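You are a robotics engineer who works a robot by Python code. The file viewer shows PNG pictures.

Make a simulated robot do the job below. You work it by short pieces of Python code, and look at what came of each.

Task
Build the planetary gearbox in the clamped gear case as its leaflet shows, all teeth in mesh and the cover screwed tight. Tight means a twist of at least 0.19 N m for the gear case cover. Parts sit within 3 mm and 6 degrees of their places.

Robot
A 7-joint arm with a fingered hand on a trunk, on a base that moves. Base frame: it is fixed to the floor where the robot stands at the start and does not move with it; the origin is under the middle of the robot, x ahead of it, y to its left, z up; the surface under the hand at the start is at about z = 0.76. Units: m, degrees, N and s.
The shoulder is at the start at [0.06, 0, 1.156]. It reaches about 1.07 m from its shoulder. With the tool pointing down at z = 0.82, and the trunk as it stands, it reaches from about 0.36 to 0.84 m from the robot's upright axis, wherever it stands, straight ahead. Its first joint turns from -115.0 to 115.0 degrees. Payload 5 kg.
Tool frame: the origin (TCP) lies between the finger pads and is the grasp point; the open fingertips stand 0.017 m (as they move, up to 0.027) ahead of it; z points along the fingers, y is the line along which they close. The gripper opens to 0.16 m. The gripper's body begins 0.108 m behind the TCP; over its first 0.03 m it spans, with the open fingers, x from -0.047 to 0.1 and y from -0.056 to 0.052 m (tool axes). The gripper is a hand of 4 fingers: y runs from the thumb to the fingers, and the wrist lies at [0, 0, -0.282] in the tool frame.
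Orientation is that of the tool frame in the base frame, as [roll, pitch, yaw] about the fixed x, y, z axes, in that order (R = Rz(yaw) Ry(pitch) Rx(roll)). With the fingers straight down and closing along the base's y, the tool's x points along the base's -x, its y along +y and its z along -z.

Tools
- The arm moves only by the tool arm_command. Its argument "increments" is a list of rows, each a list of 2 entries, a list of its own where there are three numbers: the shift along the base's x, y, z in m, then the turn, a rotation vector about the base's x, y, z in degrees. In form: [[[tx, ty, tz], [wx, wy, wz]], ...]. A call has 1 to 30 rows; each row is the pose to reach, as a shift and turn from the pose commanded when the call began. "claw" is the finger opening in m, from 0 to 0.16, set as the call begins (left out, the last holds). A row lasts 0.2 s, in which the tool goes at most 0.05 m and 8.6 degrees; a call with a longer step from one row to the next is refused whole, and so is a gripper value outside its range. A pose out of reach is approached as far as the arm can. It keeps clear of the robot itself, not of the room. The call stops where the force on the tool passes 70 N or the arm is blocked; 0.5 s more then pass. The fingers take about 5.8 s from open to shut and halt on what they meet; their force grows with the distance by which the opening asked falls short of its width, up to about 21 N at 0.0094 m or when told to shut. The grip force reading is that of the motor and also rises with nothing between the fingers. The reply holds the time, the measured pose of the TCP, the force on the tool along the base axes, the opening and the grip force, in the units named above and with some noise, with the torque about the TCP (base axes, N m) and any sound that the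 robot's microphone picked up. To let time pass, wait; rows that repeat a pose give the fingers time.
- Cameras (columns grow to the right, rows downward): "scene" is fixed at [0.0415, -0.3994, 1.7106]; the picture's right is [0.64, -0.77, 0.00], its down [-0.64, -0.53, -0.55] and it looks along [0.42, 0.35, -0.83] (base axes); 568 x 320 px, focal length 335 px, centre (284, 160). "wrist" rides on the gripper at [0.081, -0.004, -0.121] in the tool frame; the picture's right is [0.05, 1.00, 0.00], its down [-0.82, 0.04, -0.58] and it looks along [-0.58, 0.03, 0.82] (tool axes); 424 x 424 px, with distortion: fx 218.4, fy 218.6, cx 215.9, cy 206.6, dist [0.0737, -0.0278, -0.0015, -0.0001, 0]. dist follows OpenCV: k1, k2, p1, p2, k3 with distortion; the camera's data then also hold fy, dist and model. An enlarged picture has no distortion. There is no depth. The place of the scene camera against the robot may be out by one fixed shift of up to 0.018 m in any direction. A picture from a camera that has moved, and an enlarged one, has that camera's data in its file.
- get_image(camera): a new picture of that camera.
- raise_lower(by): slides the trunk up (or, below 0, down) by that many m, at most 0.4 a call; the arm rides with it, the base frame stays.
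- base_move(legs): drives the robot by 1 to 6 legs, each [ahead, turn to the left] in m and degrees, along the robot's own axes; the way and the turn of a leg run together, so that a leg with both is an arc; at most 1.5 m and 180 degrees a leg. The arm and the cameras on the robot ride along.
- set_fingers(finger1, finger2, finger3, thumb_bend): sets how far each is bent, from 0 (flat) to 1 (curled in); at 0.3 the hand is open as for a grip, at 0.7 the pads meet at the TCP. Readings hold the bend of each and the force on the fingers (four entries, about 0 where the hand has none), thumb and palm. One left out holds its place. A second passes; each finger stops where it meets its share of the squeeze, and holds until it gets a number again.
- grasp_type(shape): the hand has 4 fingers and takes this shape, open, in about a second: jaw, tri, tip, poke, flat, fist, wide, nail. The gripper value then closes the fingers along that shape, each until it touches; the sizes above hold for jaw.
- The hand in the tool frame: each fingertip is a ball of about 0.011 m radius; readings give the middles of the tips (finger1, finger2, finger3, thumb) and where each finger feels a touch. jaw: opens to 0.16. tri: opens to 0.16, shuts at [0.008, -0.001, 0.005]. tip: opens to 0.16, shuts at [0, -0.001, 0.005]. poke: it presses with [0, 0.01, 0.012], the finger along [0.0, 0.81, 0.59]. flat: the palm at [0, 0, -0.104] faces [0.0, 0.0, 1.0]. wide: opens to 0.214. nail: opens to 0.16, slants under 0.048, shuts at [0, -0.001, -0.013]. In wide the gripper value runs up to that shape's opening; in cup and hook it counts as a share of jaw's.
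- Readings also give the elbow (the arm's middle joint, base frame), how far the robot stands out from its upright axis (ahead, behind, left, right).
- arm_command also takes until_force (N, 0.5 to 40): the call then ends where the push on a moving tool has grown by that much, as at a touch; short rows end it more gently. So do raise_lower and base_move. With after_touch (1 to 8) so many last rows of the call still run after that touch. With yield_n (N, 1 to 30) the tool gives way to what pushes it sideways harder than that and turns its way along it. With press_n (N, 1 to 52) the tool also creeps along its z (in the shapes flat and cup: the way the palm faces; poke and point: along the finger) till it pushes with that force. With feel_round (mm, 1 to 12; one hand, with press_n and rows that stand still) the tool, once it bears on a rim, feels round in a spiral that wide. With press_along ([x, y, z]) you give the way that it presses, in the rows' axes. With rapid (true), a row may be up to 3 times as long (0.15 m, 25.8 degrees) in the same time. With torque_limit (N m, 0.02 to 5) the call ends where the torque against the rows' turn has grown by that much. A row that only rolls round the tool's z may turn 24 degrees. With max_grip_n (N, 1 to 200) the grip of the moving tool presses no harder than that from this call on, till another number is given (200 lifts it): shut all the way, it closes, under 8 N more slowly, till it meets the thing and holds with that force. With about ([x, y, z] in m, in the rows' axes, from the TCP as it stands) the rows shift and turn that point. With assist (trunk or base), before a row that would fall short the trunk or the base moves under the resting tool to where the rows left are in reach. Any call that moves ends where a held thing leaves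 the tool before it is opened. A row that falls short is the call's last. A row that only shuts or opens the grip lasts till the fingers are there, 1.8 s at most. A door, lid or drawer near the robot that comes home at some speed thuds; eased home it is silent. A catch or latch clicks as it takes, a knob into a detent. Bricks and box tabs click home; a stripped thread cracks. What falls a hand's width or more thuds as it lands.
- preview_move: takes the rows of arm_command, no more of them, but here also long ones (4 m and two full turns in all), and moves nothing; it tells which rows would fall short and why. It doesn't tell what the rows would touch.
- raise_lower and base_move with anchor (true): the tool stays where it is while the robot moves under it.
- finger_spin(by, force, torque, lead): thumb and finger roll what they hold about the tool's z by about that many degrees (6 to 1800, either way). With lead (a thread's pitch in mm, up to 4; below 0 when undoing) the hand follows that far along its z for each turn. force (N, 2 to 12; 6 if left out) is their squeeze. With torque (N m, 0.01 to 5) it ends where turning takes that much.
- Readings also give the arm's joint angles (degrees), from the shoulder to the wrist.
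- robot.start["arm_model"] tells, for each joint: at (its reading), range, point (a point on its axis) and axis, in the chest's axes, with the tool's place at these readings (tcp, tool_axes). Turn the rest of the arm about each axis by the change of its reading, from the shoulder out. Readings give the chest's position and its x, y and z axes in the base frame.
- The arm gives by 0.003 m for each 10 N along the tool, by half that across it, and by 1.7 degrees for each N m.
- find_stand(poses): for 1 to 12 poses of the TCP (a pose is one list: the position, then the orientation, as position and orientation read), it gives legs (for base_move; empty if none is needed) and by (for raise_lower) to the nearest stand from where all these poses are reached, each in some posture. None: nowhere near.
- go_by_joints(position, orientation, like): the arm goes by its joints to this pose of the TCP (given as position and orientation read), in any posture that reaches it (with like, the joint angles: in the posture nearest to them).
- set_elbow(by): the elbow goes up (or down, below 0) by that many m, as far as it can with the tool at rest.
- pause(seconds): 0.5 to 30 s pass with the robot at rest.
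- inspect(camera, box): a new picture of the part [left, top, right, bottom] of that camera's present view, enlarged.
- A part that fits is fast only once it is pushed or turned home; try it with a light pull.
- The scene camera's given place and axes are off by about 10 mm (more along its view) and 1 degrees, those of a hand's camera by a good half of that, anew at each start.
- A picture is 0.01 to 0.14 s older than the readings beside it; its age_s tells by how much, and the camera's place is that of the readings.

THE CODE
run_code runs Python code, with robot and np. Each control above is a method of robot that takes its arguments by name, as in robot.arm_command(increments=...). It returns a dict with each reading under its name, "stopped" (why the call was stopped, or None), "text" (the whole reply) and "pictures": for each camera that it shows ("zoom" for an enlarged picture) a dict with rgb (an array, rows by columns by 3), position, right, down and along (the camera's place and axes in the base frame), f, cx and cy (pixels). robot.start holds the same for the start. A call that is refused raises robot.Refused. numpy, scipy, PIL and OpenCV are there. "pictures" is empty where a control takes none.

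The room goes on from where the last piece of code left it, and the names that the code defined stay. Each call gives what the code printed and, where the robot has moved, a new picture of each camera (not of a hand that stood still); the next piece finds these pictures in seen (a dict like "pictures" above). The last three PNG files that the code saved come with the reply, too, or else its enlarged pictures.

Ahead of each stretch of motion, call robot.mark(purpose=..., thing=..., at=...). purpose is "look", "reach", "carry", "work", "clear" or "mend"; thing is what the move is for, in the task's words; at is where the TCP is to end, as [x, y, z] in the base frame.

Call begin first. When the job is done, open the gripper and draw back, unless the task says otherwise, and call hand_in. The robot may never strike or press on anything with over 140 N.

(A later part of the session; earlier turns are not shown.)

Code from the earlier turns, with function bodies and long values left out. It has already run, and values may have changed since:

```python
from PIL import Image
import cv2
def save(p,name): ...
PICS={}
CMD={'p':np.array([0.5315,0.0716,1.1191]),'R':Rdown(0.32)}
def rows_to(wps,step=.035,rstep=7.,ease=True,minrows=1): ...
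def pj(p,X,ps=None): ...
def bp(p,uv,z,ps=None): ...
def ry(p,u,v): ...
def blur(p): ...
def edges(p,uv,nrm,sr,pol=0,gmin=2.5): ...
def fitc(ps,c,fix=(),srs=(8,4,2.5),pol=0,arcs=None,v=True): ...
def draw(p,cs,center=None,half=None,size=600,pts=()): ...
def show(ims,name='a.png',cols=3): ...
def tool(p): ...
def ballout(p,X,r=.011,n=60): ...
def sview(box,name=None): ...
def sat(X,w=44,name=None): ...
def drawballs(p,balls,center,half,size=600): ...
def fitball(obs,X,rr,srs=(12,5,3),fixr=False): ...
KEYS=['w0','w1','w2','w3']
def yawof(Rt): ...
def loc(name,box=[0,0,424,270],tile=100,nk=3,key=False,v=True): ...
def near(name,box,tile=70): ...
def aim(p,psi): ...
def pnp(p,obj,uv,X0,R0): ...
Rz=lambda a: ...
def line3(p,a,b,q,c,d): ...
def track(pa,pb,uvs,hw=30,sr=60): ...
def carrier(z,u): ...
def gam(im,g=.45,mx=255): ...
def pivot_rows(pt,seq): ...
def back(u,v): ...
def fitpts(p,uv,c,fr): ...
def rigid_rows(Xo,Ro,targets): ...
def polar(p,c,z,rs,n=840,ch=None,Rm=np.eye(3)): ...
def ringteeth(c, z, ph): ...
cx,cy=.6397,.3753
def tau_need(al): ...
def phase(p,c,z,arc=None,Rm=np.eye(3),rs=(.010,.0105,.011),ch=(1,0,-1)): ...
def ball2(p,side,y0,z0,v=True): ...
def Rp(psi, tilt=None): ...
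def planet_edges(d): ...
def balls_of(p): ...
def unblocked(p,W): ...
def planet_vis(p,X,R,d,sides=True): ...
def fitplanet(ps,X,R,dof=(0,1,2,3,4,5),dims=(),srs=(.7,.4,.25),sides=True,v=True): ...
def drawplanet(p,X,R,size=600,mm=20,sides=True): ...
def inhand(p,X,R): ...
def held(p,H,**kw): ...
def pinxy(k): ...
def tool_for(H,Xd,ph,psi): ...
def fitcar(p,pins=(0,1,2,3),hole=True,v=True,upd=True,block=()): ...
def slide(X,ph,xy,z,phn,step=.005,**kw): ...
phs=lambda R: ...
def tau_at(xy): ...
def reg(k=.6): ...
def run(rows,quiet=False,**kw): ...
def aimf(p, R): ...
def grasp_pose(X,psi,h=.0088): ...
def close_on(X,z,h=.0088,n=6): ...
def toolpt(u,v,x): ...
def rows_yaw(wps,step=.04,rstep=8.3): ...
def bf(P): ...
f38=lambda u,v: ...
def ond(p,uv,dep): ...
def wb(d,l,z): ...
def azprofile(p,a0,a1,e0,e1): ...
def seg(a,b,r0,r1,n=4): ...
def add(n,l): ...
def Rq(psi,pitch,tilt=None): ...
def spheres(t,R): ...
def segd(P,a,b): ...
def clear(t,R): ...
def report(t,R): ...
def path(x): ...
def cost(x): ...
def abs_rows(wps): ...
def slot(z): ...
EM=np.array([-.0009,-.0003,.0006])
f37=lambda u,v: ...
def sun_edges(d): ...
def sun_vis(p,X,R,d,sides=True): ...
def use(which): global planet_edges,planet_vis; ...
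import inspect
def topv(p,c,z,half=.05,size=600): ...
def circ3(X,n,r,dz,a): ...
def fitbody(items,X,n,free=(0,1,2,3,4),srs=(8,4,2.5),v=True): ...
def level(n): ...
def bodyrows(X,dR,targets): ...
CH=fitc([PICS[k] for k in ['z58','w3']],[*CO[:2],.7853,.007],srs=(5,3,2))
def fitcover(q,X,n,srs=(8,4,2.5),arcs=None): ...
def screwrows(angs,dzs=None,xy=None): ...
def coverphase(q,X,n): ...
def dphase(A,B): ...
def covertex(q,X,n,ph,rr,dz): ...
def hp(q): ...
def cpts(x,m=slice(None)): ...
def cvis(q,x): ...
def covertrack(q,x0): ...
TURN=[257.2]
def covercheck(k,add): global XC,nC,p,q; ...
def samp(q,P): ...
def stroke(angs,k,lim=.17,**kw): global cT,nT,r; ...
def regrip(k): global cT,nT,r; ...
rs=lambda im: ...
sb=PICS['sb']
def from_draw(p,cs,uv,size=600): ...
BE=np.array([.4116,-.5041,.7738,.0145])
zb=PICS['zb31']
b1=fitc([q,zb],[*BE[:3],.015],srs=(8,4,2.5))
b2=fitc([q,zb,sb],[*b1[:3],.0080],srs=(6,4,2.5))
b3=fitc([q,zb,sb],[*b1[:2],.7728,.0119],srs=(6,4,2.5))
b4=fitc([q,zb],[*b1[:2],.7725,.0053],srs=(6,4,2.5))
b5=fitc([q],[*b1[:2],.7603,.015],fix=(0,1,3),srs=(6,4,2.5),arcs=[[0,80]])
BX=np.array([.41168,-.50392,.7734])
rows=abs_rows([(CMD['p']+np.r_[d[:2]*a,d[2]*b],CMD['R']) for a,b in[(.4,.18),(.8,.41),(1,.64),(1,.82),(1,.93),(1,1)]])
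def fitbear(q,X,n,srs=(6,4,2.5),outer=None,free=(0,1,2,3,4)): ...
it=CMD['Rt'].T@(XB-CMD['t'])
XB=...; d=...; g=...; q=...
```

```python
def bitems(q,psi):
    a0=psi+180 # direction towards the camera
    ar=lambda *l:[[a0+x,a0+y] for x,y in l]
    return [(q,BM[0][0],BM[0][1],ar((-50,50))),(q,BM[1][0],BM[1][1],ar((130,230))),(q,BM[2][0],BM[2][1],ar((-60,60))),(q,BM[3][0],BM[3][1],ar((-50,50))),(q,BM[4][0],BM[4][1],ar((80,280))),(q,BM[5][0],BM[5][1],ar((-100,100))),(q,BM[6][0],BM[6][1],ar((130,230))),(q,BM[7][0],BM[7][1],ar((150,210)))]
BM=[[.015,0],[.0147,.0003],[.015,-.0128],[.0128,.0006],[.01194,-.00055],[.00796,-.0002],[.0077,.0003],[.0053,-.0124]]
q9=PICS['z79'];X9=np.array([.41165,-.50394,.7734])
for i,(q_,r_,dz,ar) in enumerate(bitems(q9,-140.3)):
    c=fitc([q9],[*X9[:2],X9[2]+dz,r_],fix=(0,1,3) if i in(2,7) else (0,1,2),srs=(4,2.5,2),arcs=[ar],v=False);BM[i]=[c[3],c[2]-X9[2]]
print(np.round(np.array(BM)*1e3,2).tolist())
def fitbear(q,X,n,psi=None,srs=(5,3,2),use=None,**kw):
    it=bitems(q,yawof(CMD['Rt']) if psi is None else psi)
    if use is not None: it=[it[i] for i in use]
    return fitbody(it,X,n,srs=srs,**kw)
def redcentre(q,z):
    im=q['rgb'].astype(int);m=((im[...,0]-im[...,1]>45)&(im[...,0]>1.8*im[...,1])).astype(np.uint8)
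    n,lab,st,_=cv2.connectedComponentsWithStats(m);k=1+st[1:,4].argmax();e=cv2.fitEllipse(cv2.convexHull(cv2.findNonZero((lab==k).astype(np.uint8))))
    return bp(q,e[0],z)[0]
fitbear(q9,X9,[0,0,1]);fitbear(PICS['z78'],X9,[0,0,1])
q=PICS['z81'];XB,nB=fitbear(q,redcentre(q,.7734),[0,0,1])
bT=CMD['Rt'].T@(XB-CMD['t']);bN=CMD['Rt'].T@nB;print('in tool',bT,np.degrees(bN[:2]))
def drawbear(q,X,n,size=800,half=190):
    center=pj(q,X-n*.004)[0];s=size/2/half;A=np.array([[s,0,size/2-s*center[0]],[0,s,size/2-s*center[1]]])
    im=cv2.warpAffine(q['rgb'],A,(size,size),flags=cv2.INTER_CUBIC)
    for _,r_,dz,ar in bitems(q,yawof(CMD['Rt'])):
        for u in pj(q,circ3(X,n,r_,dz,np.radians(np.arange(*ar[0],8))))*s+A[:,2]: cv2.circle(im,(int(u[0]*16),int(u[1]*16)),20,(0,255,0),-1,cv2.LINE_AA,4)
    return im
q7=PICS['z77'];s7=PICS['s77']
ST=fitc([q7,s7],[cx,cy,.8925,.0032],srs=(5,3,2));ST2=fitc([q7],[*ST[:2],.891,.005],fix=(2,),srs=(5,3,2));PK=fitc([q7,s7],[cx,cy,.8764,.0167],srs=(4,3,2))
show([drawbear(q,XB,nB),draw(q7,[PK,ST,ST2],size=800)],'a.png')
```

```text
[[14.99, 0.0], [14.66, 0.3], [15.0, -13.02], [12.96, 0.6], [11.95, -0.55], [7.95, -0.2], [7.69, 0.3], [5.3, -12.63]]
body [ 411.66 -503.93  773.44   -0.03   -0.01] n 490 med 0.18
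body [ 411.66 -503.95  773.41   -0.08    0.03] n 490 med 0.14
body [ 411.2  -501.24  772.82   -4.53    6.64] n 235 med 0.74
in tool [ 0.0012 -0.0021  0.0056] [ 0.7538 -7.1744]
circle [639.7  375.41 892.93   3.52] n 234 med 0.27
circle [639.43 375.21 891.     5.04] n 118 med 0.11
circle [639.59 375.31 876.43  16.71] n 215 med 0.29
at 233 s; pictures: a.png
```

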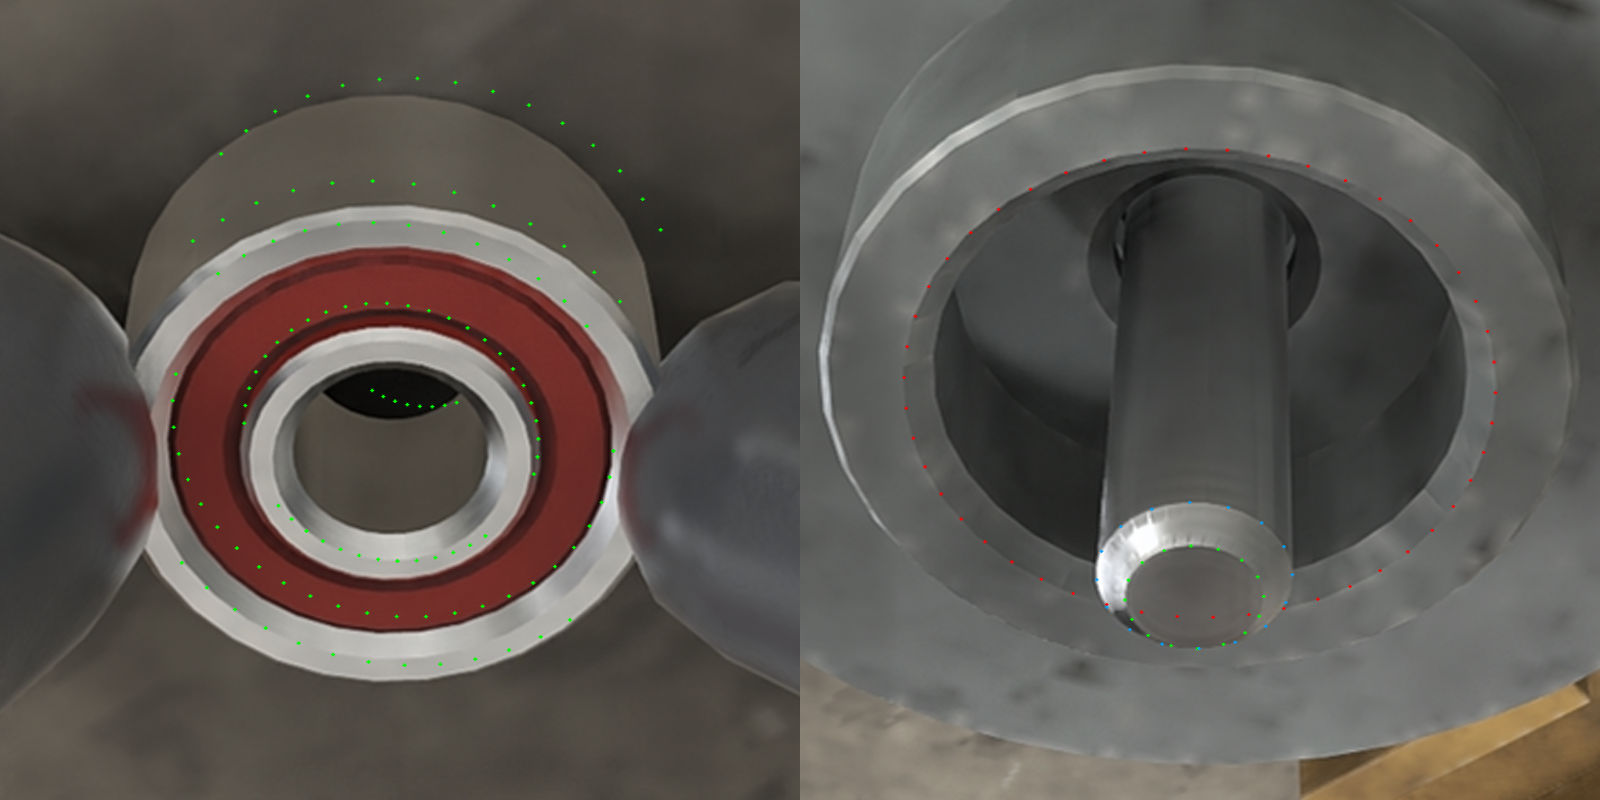

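```python
OFF=tool(PICS['w79'])[1].T@(X9-redcentre(q9,.7734));print(OFF)
def bearing(q,z,n=(0,0,1.),**kw):
    X=redcentre(q,z)+CMD['Rt']@OFF
    X,_=fitbear(q,X,n,free=(0,1),use=[0,1,3,4,5,6],v=False)
    X,n=fitbear(q,X,n,free=(3,4),use=[2],srs=(14,7,3),v=False) if kw.pop('base',True) else (X,n)
    X,n=fitbear(q,X,n,srs=(4,3,2),**kw);print('in tool',CMD['Rt'].T@(X-CMD['t']),np.degrees(CMD['Rt'].T@n)[:2]);return X,n
XB,nB=bearing(q,.7734)
bT=CMD['Rt'].T@(XB-CMD['t']);bN=CMD['Rt'].T@nB
show([drawbear(q,XB,nB)],'c.png')
if np.degrees(np.hypot(*nB[:2]))<4 and abs(XB[2]-.7734)<.0012:
    dR=level(nB);Rtn=dR@CMD['Rt'];Rn=dR@CMD['R']
    tgt=np.array([.6396,.37535,.8927+.0134+.004])-Rtn@bT;p0=CMD['p']
    wps=[(p0+[0,0,.015],CMD['R']),([.415,-.492,.85],Rn),([.43,-.43,.915],Rn),([.466,-.28,.975],Rn),([.57,0,.992],Rn),([.605,.12,.99],Rn),([.63,.28,.965],Rn),(tgt-EM+[0,-.012,.02],Rn),(tgt-EM,Rn)]
    rows=rows_to(wps,step=.039);pv=robot.preview_move(increments=rows)['text'];print(len(rows),pv,tgt)
    if pv.startswith('every') and len(rows)<=30:
        robot.mark(purpose='carry',thing='bearing',at=[float(a) for a in tgt])
        r=run(rows)
        p=loc('w82');q=near('z82',[130,110,300,260],70);save(q,'a.png')
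        s=sat([cx,cy,.885],40,'s82');save(s,'b.png')
        XB,nB=bearing(q,(CMD['t']+CMD['Rt']@bT)[2]);show([drawbear(q,XB,nB)],'c.png')
```

```text
[-0.0013 -0.      0.    ]
body [ 410.55 -501.87  773.43   -0.07   -0.05] n 490 med 0.15
in tool [ 0.0003 -0.002   0.005 ] [-0.0801  0.7523]
29 every row is in reach
fingertips at the last pose, as now bent (base frame): [[0.732, 0.31, 0.916], [0.655, 0.357, 0.91], [0.684, 0.275, 0.914], [0.625, 0.393, 0.911]] [0.6407 0.3737 0.9151]
stopped=None; t=239.5; position=[0.64, 0.3734, 0.9134]; orientation=[179.2, 0.2, 39.7]; ft_force=[-0.2, 0.1, -0.4]; moment=[0.0, -0.01, 0.02]; grip_width=0.0292; finger_force=9.0; finger forces=[0.0, 6.2, 0.0, 0.0, 6.1, 0.0]; fingertips=[[0.0297, 0.1076, -0.0016], [0.0001, 0.0198, 0.0052], [-0.0296, 0.0978, 0.0037], [-0.0001, -0.0274, 0.0036]]; joint angles=[-65.4, 21.1, -13.1, 126.7, -2.7, 38.2, 67.9]
    {'touch': [None, [0.0001, 0.0127, 0.0047], None, [0.0, -0.0167, 0.0037]], "joints allow a turn about the tool's z of": [140.0, -280.0]}
   cmd [0.6416 0.374  0.9145]
w82 {'w45': 151, 'w62': 60, 'w11': 151} [0.07, 0.09, 0.07] tcp [639.91 373.29 912.61] yaw -140.32 tilt [ 0.43 -0.66] -read [ 0.5  0.5 -0.8] -cmd [-1.7 -0.7 -1.9]
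body [638.9  374.85 907.44   0.3   -0.08] n 488 med 0.21
in tool [ 0.0002 -0.0019  0.0051] [0.0855 1.0313]
at 240 s; pictures: scene, wrist, a.png, b.png, c.png
```

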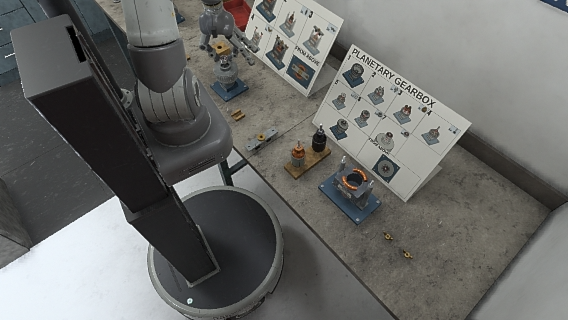

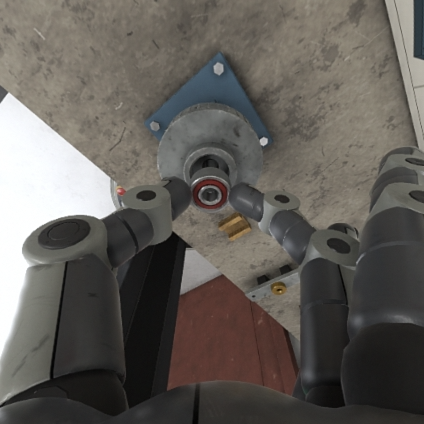

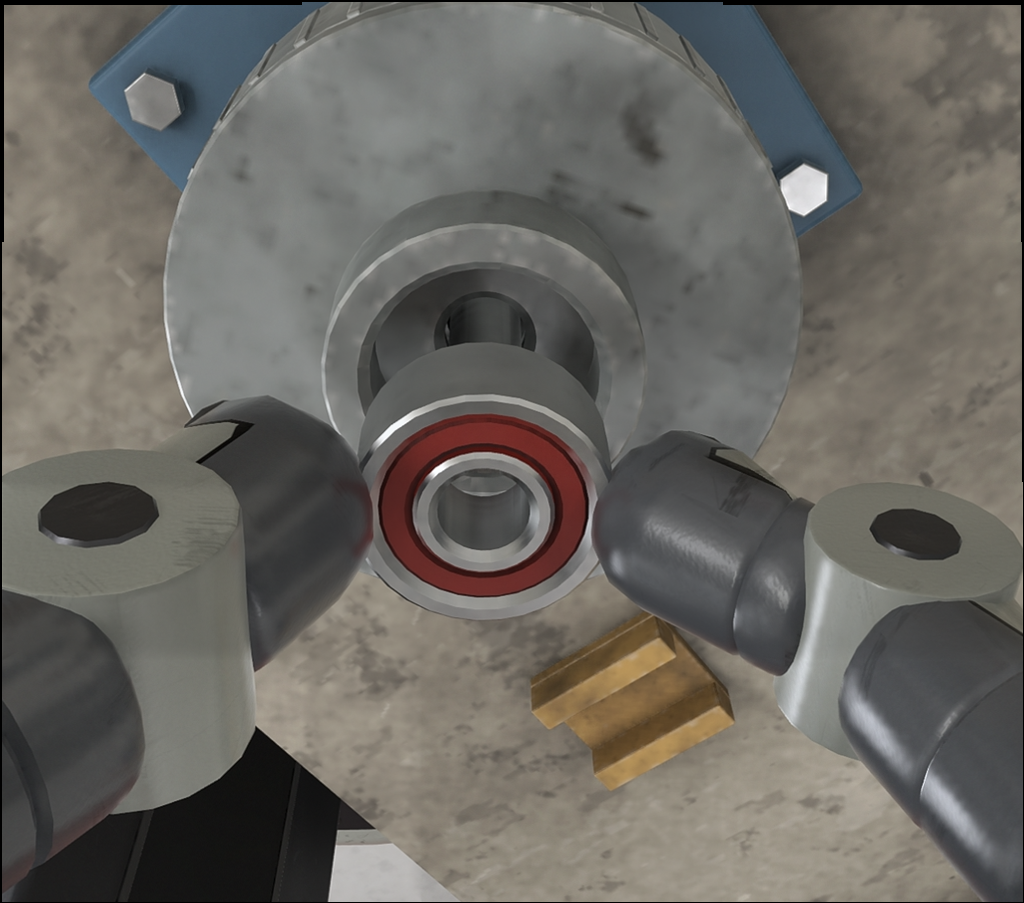

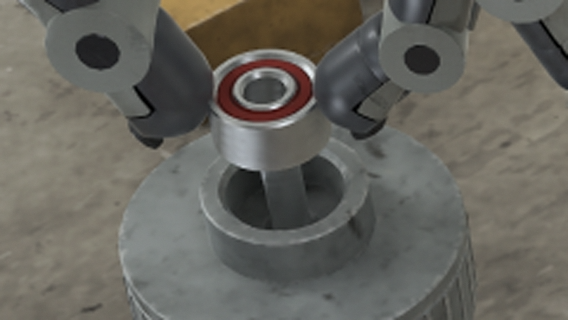

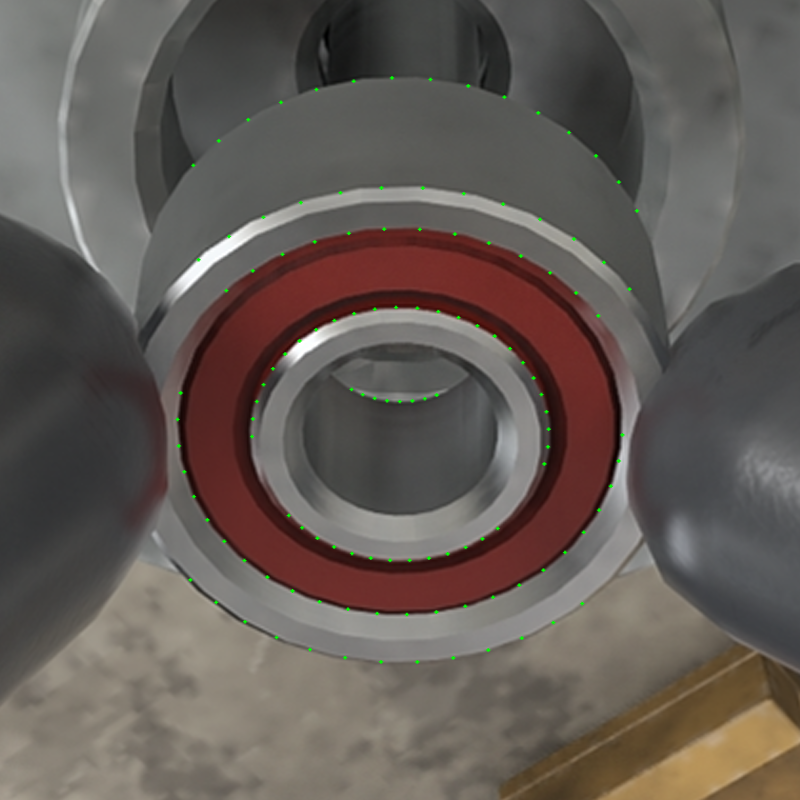

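```python
KEYS.append('w82')
bT=CMD['Rt'].T@(XB-CMD['t'])
dR=level(nB);xy=np.array([.6396,.37533])
zs=[.9068,.9055,.904,.902,.899,.8955,.8925,.8905,.889,.888,.887]
rows=bodyrows(XB,dR,[[*xy,z] for z in zs])
robot.mark(purpose='carry',thing='bearing',at=[.6406,.3738,.8922])
r=run(rows,until_force=3)
p=loc('w83');q=near('z83',[130,110,300,260],70);save(q,'a.png')
s=sat([cx,cy,.88],36,'s83');save(s,'b.png')
XB,nB=fitbear(q,CMD['t']+CMD['Rt']@bT,[0,0,1],use=[0,1,3,4,5]);print('in tool',CMD['Rt'].T@(XB-CMD['t']));show([drawbear(q,XB,nB)],'c.png')
```

```text
stopped=None; t=242.1; position=[0.6408, 0.3736, 0.8932]; orientation=[179.2, 0.2, 39.7]; ft_force=[-0.5, -0.7, 0.6]; moment=[-0.01, 0.01, -0.02]; grip_width=0.0292; finger_force=9.4; finger forces=[0.1, 6.3, 0.1, 0.1, 6.3, 0.1]; fingertips=[[0.0297, 0.1076, -0.0016], [0.0005, 0.0201, 0.0059], [-0.0296, 0.0978, 0.0037], [-0.0001, -0.0274, 0.0036]]; joint angles=[-64.6, 23.8, -12.3, 126.5, -0.9, 35.3, 67.8]
    {'touch': [None, [0.0, 0.0116, 0.0048], None, [0.0003, -0.0162, 0.0042]], "joints allow a turn about the tool's z of": [150.0, -290.0]}
   cmd [0.6422 0.3745 0.8941]
w83 {'w45': 129, 'w82': 290, 'w64': 128} [0.07, 0.06, 0.08] tcp [641.94 374.02 893.31] yaw -140.34 tilt [ 0.41 -0.64] -read [ 0.6 -0.1  0.1] -cmd [-0.3 -0.4 -0.8]
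body [640.76 375.49 888.21  -0.13   0.05] n 350 med 0.26
in tool [ 0.     -0.002   0.0051]
at 242 s; pictures: scene, wrist, a.png, b.png, c.png
```

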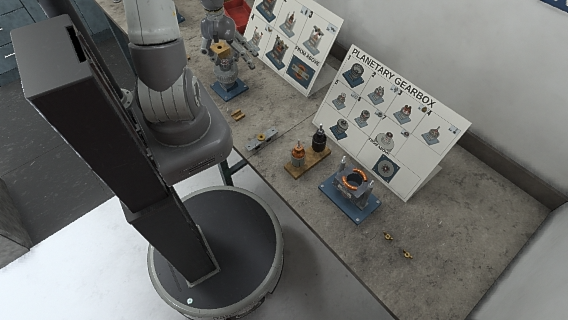

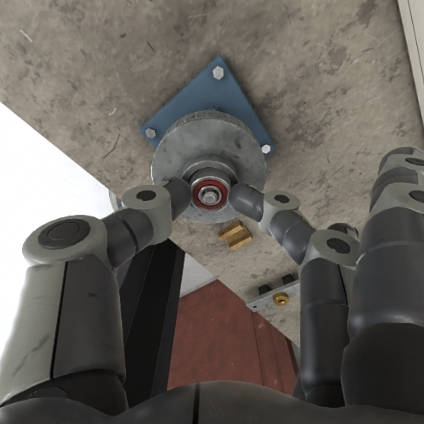

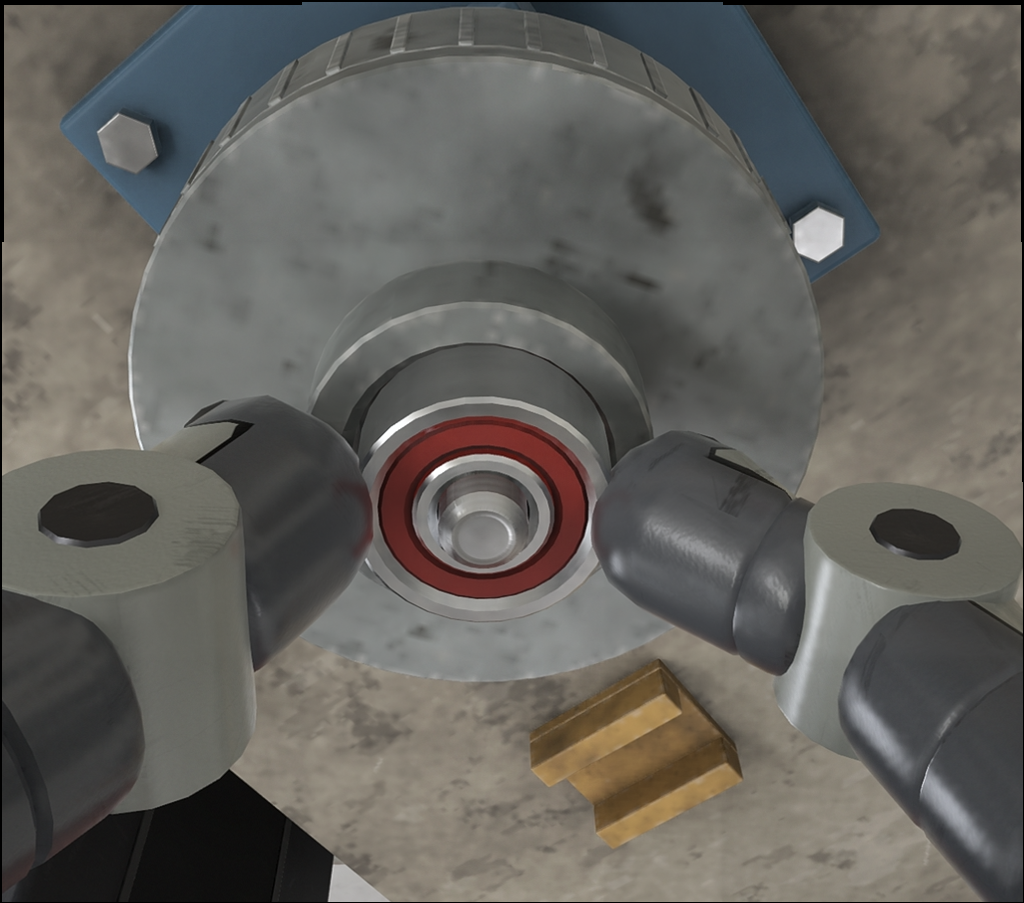

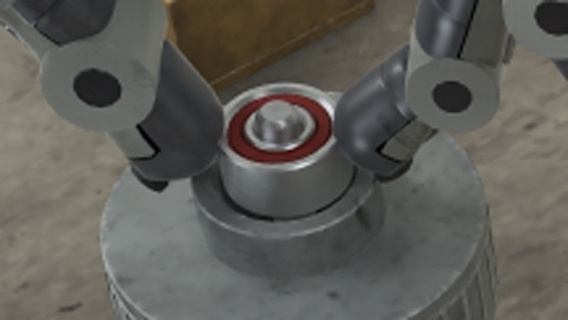

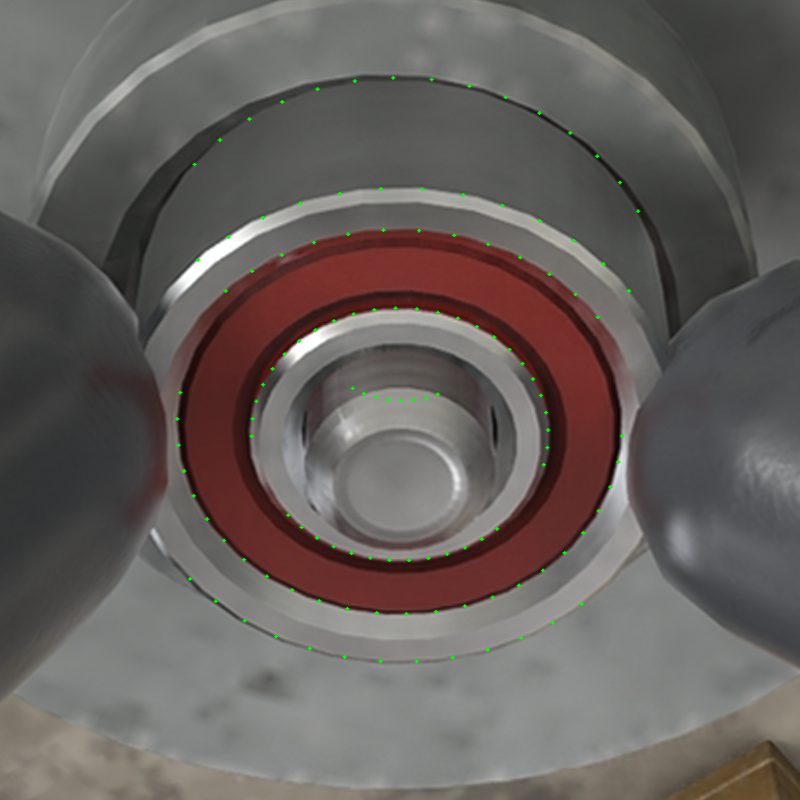

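```python
rows=bodyrows(XB,np.eye(3),[[.6397,.37533,z] for z in [.8878,.8872,.8866,.886]])
robot.mark(purpose='carry',thing='bearing',at=[.6408,.3738,.8912])
r=run(rows,until_force=5)
p=loc('w84');q=near('z84',[130,110,300,260],70)
s=sat([cx,cy,.88],36,'s84');save(s,'b.png')
XB,nB=fitbear(q,CMD['t']+CMD['Rt']@bT,[0,0,1],use=[0,1,3,4,5]);print('in tool',CMD['Rt'].T@(XB-CMD['t']));show([drawbear(q,XB,nB)],'c.png')
```

```text
stopped=None; t=243.1; position=[0.6422, 0.3739, 0.8928]; orientation=[179.1, 0.1, 39.7]; ft_force=[0.2, -0.6, 2.6]; moment=[-0.05, 0.0, -0.02]; grip_width=0.0292; finger_force=9.0; finger forces=[0.1, 9.6, 0.1, 0.0, 6.5, 0.1]; fingertips=[[0.0297, 0.1076, -0.0016], [0.0005, 0.0201, 0.0059], [-0.0296, 0.0978, 0.0037], [-0.0001, -0.0274, 0.0036]]; joint angles=[-64.7, 23.8, -12.3, 126.7, -0.9, 35.0, 68.0]
    {'touch': [None, [0.0006, 0.0135, 0.0086], None, [0.0005, -0.0172, 0.004]], "joints allow a turn about the tool's z of": [150.0, -290.0]}
   cmd [0.6412 0.3743 0.8919]
w84 {'w45': 129, 'w82': 289, 'w64': 128} [0.08, 0.06, 0.08] tcp [641.32 373.57 892.95] yaw -140.34 tilt [ 0.5  -0.67] -read [-0.3  0.5  0.3] -cmd [ 0.1 -0.7  1.1]
body [640.25 375.22 887.83   0.12   0.39] n 350 med 0.3
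in tool [ 0.0002 -0.002   0.0051]
at 243 s; pictures: scene, wrist, b.png, c.png
```

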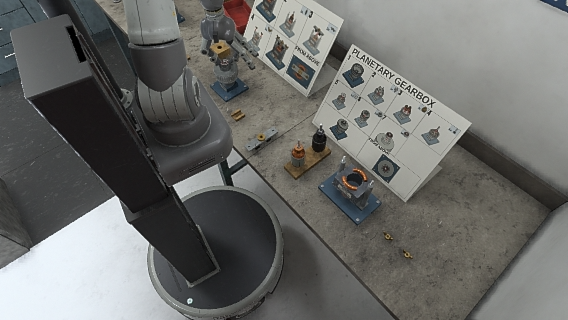

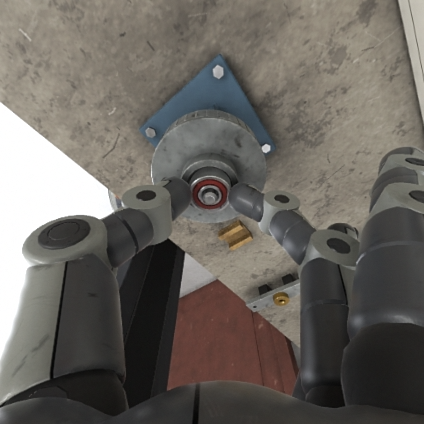

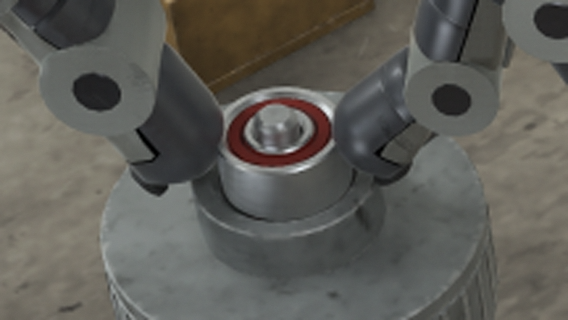

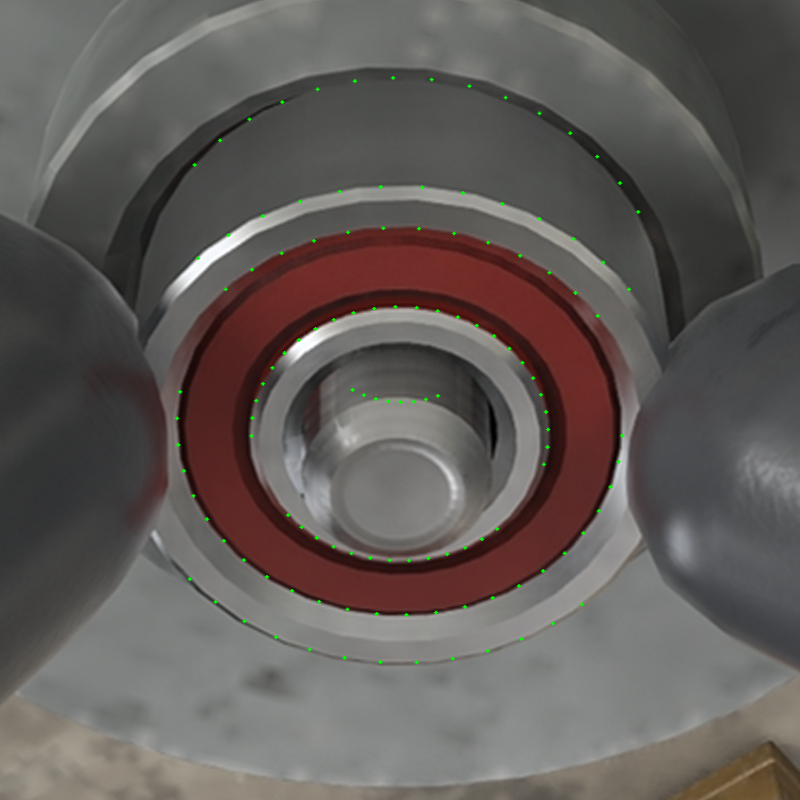

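```python
robot.mark(purpose='clear',thing='bearing',at=[.6408,.3738,.895])
r=run(abs_rows([(CMD['p']+[-.0003,0,.0012],CMD['R']),(CMD['p']+[-.0006,.0004,.003],CMD['R'])]),claw=.04)
p=loc('w85');q=near('z85',[130,110,300,260],70);save(q,'a.png')
s=sat([cx,cy,.88],36,'s85');save(s,'b.png')
```

```text
stopped=None; t=244.0; position=[0.6397, 0.3719, 0.8943]; orientation=[179.2, 0.1, 39.7]; ft_force=[-0.4, -0.2, 1.4]; moment=[-0.03, 0.0, -0.03]; grip_width=0.0378; finger_force=0.2; finger forces=[0.0, 0.1, 0.1, 0.0, 0.1, 0.0]; fingertips=[[0.0309, 0.1083, -0.0022], [-0.0001, 0.026, 0.0047], [-0.0311, 0.1013, 0.0013], [-0.0001, -0.0309, 0.0048]]; joint angles=[-64.7, 23.5, -12.3, 126.8, -1.0, 35.2, 67.9]
    {"joints allow a turn about the tool's z of": [150.0, -290.0]}
   cmd [0.6406 0.3747 0.8949]
w85 {'w82': 291, 'w45': 133, 'w64': 122} [0.07, 0.09, 0.08] tcp [640.4  373.22 894.17] yaw -140.32 tilt [ 0.45 -0.65] -read [ 0.5  0.7 -0.4] -cmd [-0.2 -1.5 -0.7]
at 244 s; pictures: scene, wrist, a.png, b.png
```

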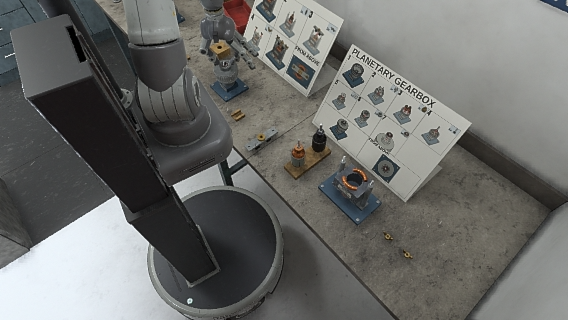

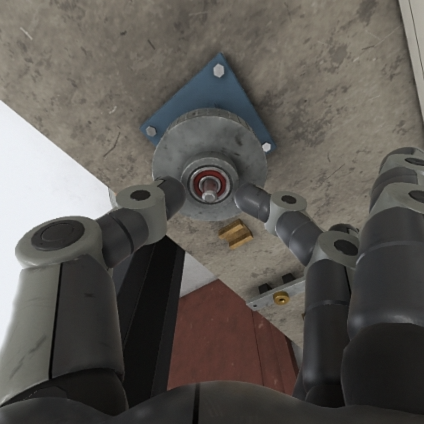

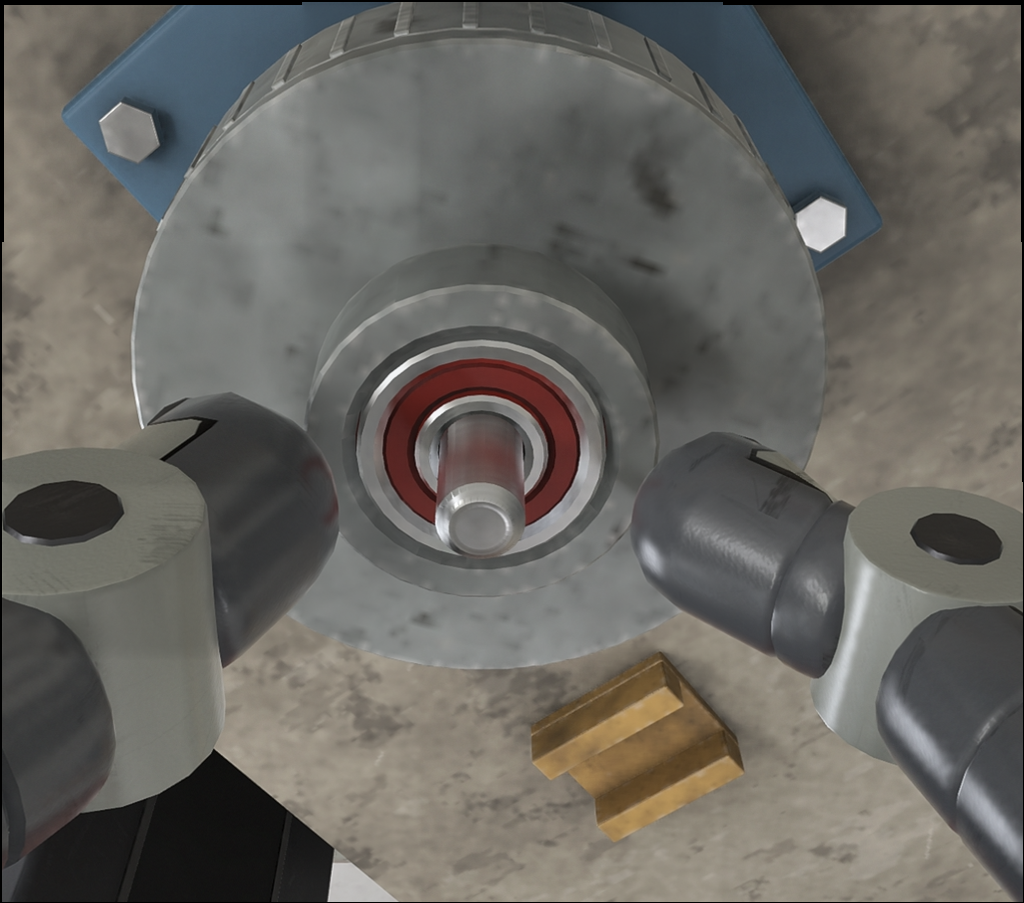

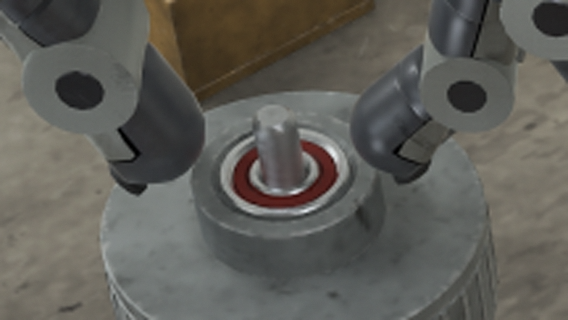

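```python
a0=yawof(CMD['Rt'])+180;ar=lambda *l:[[a0+x,a0+y] for x,y in l]
def seatfit(q,z=.8762):
    it=[(q,*BM[0],ar((-50,50))),(q,*BM[1],ar((115,150),(210,245))),(q,*BM[3],ar((-50,50))),(q,*BM[4],ar((80,145),(215,280))),(q,*BM[5],ar((-100,100)))]
    X,n=fitbody(it,[.6396,.3753,z],[0,0,1],srs=(5,3,2));print('bearing bottom',X[2]-.0134,'top',X[2]+.0006);return X,n
XB,nB=seatfit(q)
PK=fitc([q],[.63959,.37531,.8764,.0167],fix=(3,),srs=(3,2),arcs=[ar((-150,150))])
cs=fitc([q,s],[*XB[:2],XB[2]-.00055,.01195],fix=(3,),srs=(3,2),arcs=[ar((80,145),(215,280)),[[-40,10],[100,150]]])
x=covertrack(q,[639.55,375.3,862.9,0,0,TURN[0]]);print('pocket floor',x[2]+(CH[2]-.7853)*1e3)
L=PICS['leaf2']['rgb'];show([drawbear(q,XB,nB),cv2.resize(L[660:860,300:500],(800,800),interpolation=cv2.INTER_CUBIC)],'c.png')
```

```text
body [639.53 375.32 876.31  -0.27  -0.05] n 302 med 0.21
bearing bottom 0.8629117116551758 top 0.8769117116551758
circle [639.6  375.4  876.55  16.7 ] n 92 med 0.17
circle [639.56 375.36 875.85  11.95] n 78 med 0.19
track [ 639.48  375.31  862.71    0.07    0.08 1073.58] ncc 0.50
pocket floor 862.5762015988751
at 244 s; pictures: c.png
```

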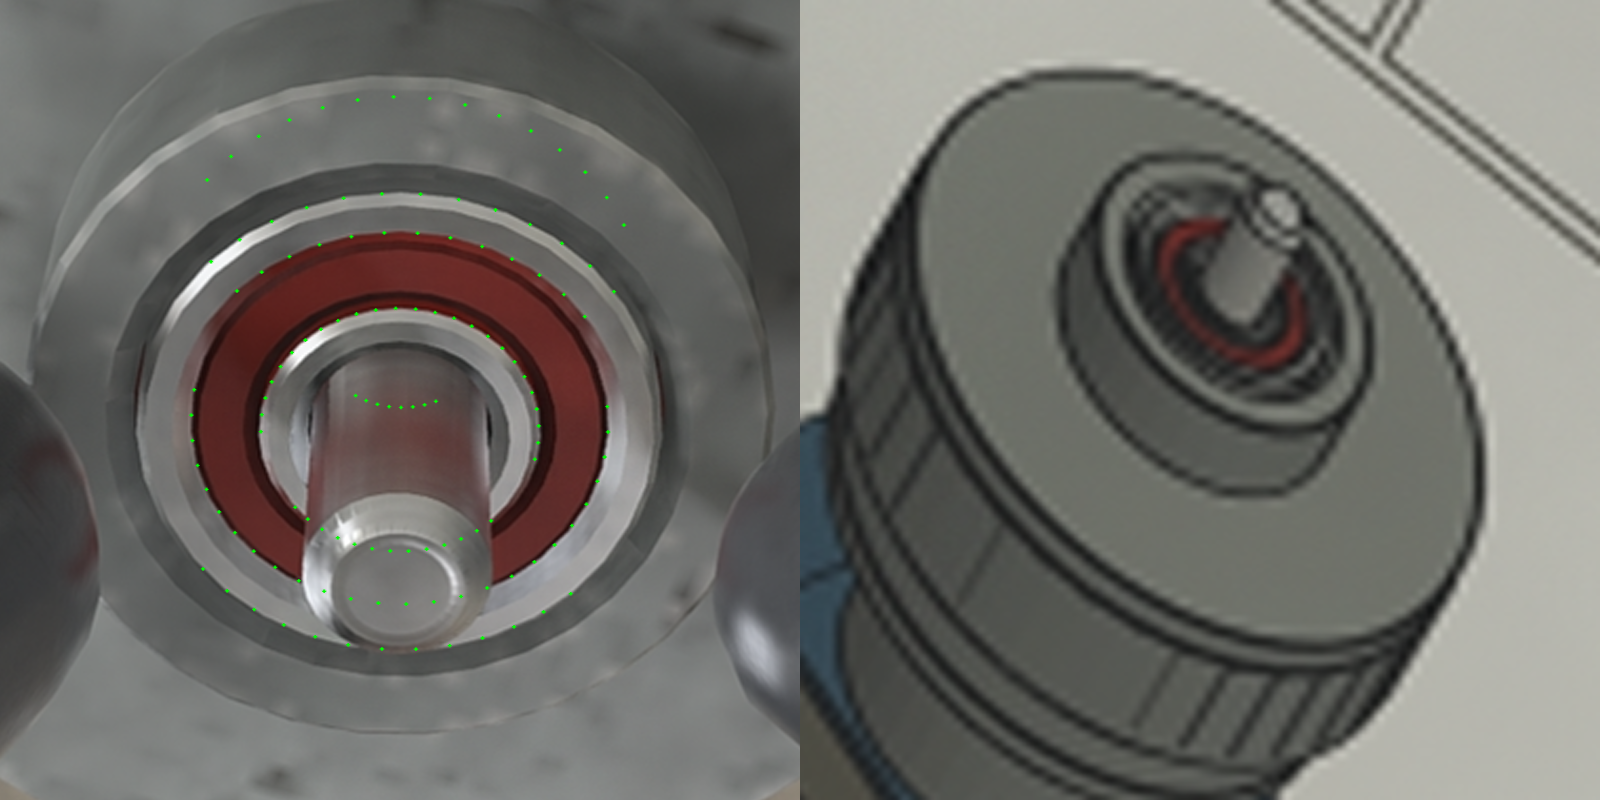

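```python
s=PICS['s85'];t,Rt=CMD['t'],CMD['Rt']
ys=np.arange(-.05,.05,.0001);zs=np.arange(-.015,.03,.0001);Y,Zz=np.meshgrid(ys,zs)
Pp=np.c_[np.zeros(Y.size),Y.ravel(),Zz.ravel()]@Rt.T+t
uv=pj(s,Pp).astype(np.float32).reshape(*Y.shape,2);im=cv2.remap(s['rgb'],uv[...,0],uv[...,1],cv2.INTER_CUBIC)
im=cv2.resize((255*(im/255.)**.6).astype(np.uint8),None,fx=1.7,fy=1.7)
for y in range(-50,51,5):
    for z in range(-15,31,5): cv2.circle(im,(int((y+50)*17),int((z+15)*17)),2 if (y or z) else 5,(255,255,0),-1)
for y,z,r_ in[(26,5.5,10.2),(-30.9,4.2,12.5)]: cv2.circle(im,(int((y+50)*17),int((z+15)*17)),int(r_*17),(0,255,0),1)
Image.fromarray(im).save('a.png');print(Rt.T@(np.array([.63957,.37532,.8769])-t), Rt.T@ry(s,284,160)[1])
```

```text
[ 0.0007 -0.0024  0.0172] [ 0.7496 -0.1761  0.6381]
at 244 s; pictures: a.png
```

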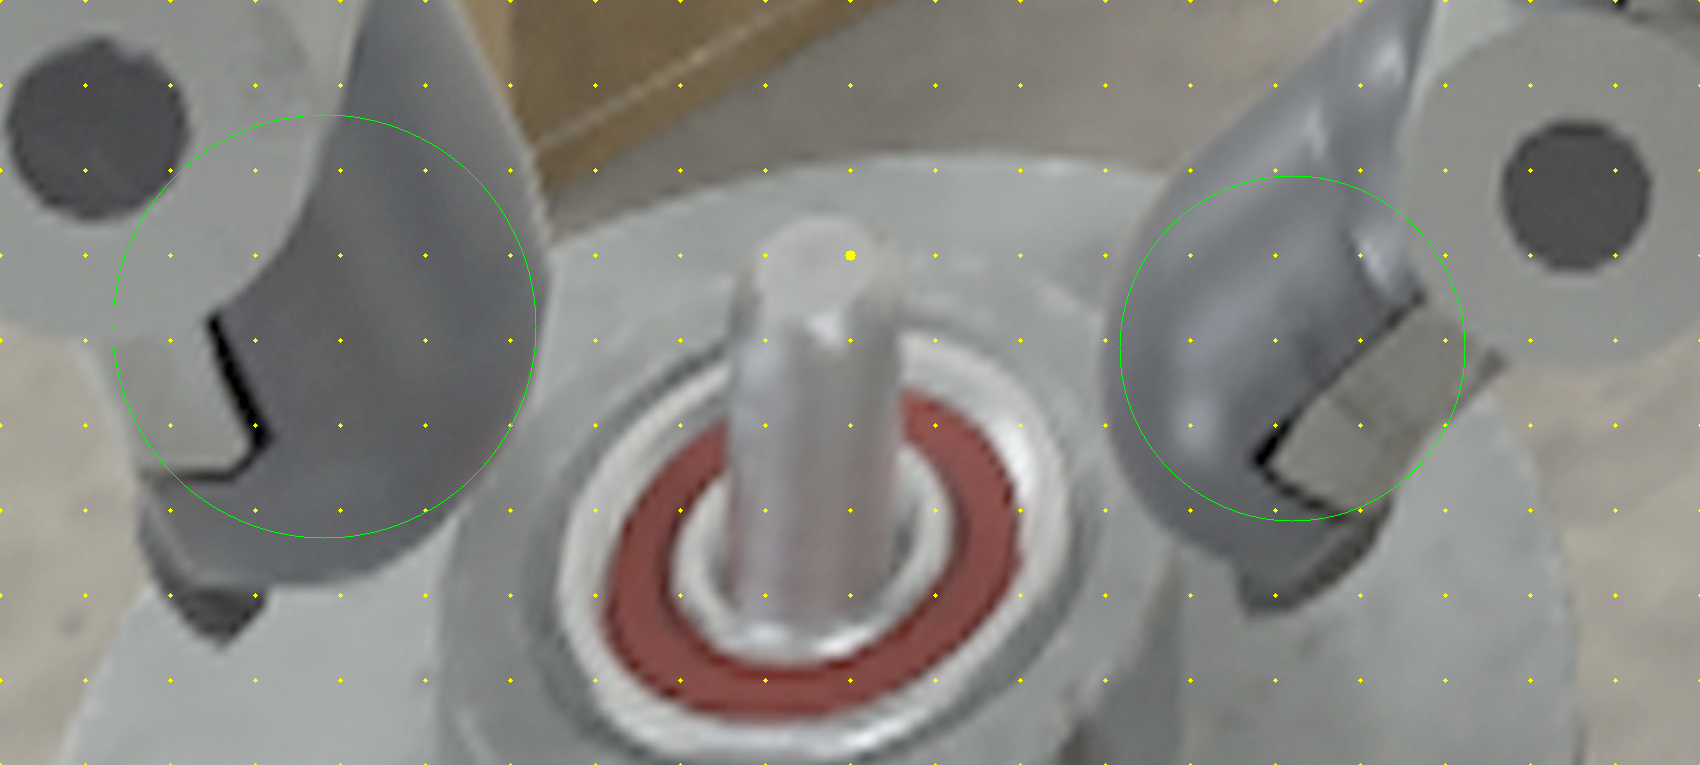

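```python
ex,ey=CMD['Rt'][:,0].copy(),CMD['Rt'][:,1].copy();ex[2]=ey[2]=0;p0=CMD['p'].copy();R0=CMD['R'].copy()
path=[(-.001,.0035),(-.005,.005),(-.0095,.005),(-.013,.0045),(-.014,.003),(-.014,.0015),(-.014,0),(-.014,-.001),(-.014,-.002),(-.014,-.003),(-.014,-.004)]
rows=abs_rows([(p0+ex*.0006+ey*a+[0,0,b],R0) for a,b in path])
robot.mark(purpose='work',thing='bearing',at=[float(v) for v in CMD['t']+ey*-.014])
r=run(rows,until_force=18)
p=loc('w86');q=near('z86',[130,110,300,260],70);save(q,'a.png')
s=sat([cx,cy,.88],36,'s86');save(s,'b.png')
print('axis in tool',CMD['Rt'].T@(np.array([.63957,.37532,.8769])-CMD['t']))
if r.get('touch') and r['touch'][1]: X=CMD['t']+CMD['Rt']@np.array(r['touch'][1]);print('touch r',np.linalg.norm(X[:2]-[.63957,.37532]),'z',X[2])
```

```text
stopped=None; t=246.6; position=[0.632, 0.3834, 0.8932]; orientation=[178.7, 0.0, 39.7]; ft_force=[-0.3, -0.6, 8.2]; moment=[-0.18, -0.13, -0.04]; grip_width=0.0415; finger_force=0.0; finger forces=[0.0, 8.1, 0.2, 0.0, 0.1, 0.0]; fingertips=[[0.0298, 0.1255, -0.0153], [0.0001, 0.0303, 0.0065], [-0.0303, 0.1243, -0.0143], [0.0003, -0.0322, 0.0044]]; joint angles=[-67.2, 23.6, -12.6, 126.9, -1.6, 34.9, 71.0]
    {'touch': [None, [-0.0002, 0.0279, 0.0182], None, None], "joints allow a turn about the tool's z of": [140.0, -290.0]}
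   cmd [0.6321 0.3859 0.8909]
w86 {'w45': 156, 'w64': 124, 'w11': 143} [0.07, 0.09, 0.08] tcp [632.18 384.7  893.35] yaw -140.43 tilt [ 0.81 -1.01] -read [0.4 0.7 0. ] -cmd [ 0.1 -1.2  2.5]
axis in tool [-0.0003  0.0116  0.0167]
touch r 0.016363804104855207 z 0.8757806635957704
at 247 s; pictures: scene, wrist, a.png, b.png
```

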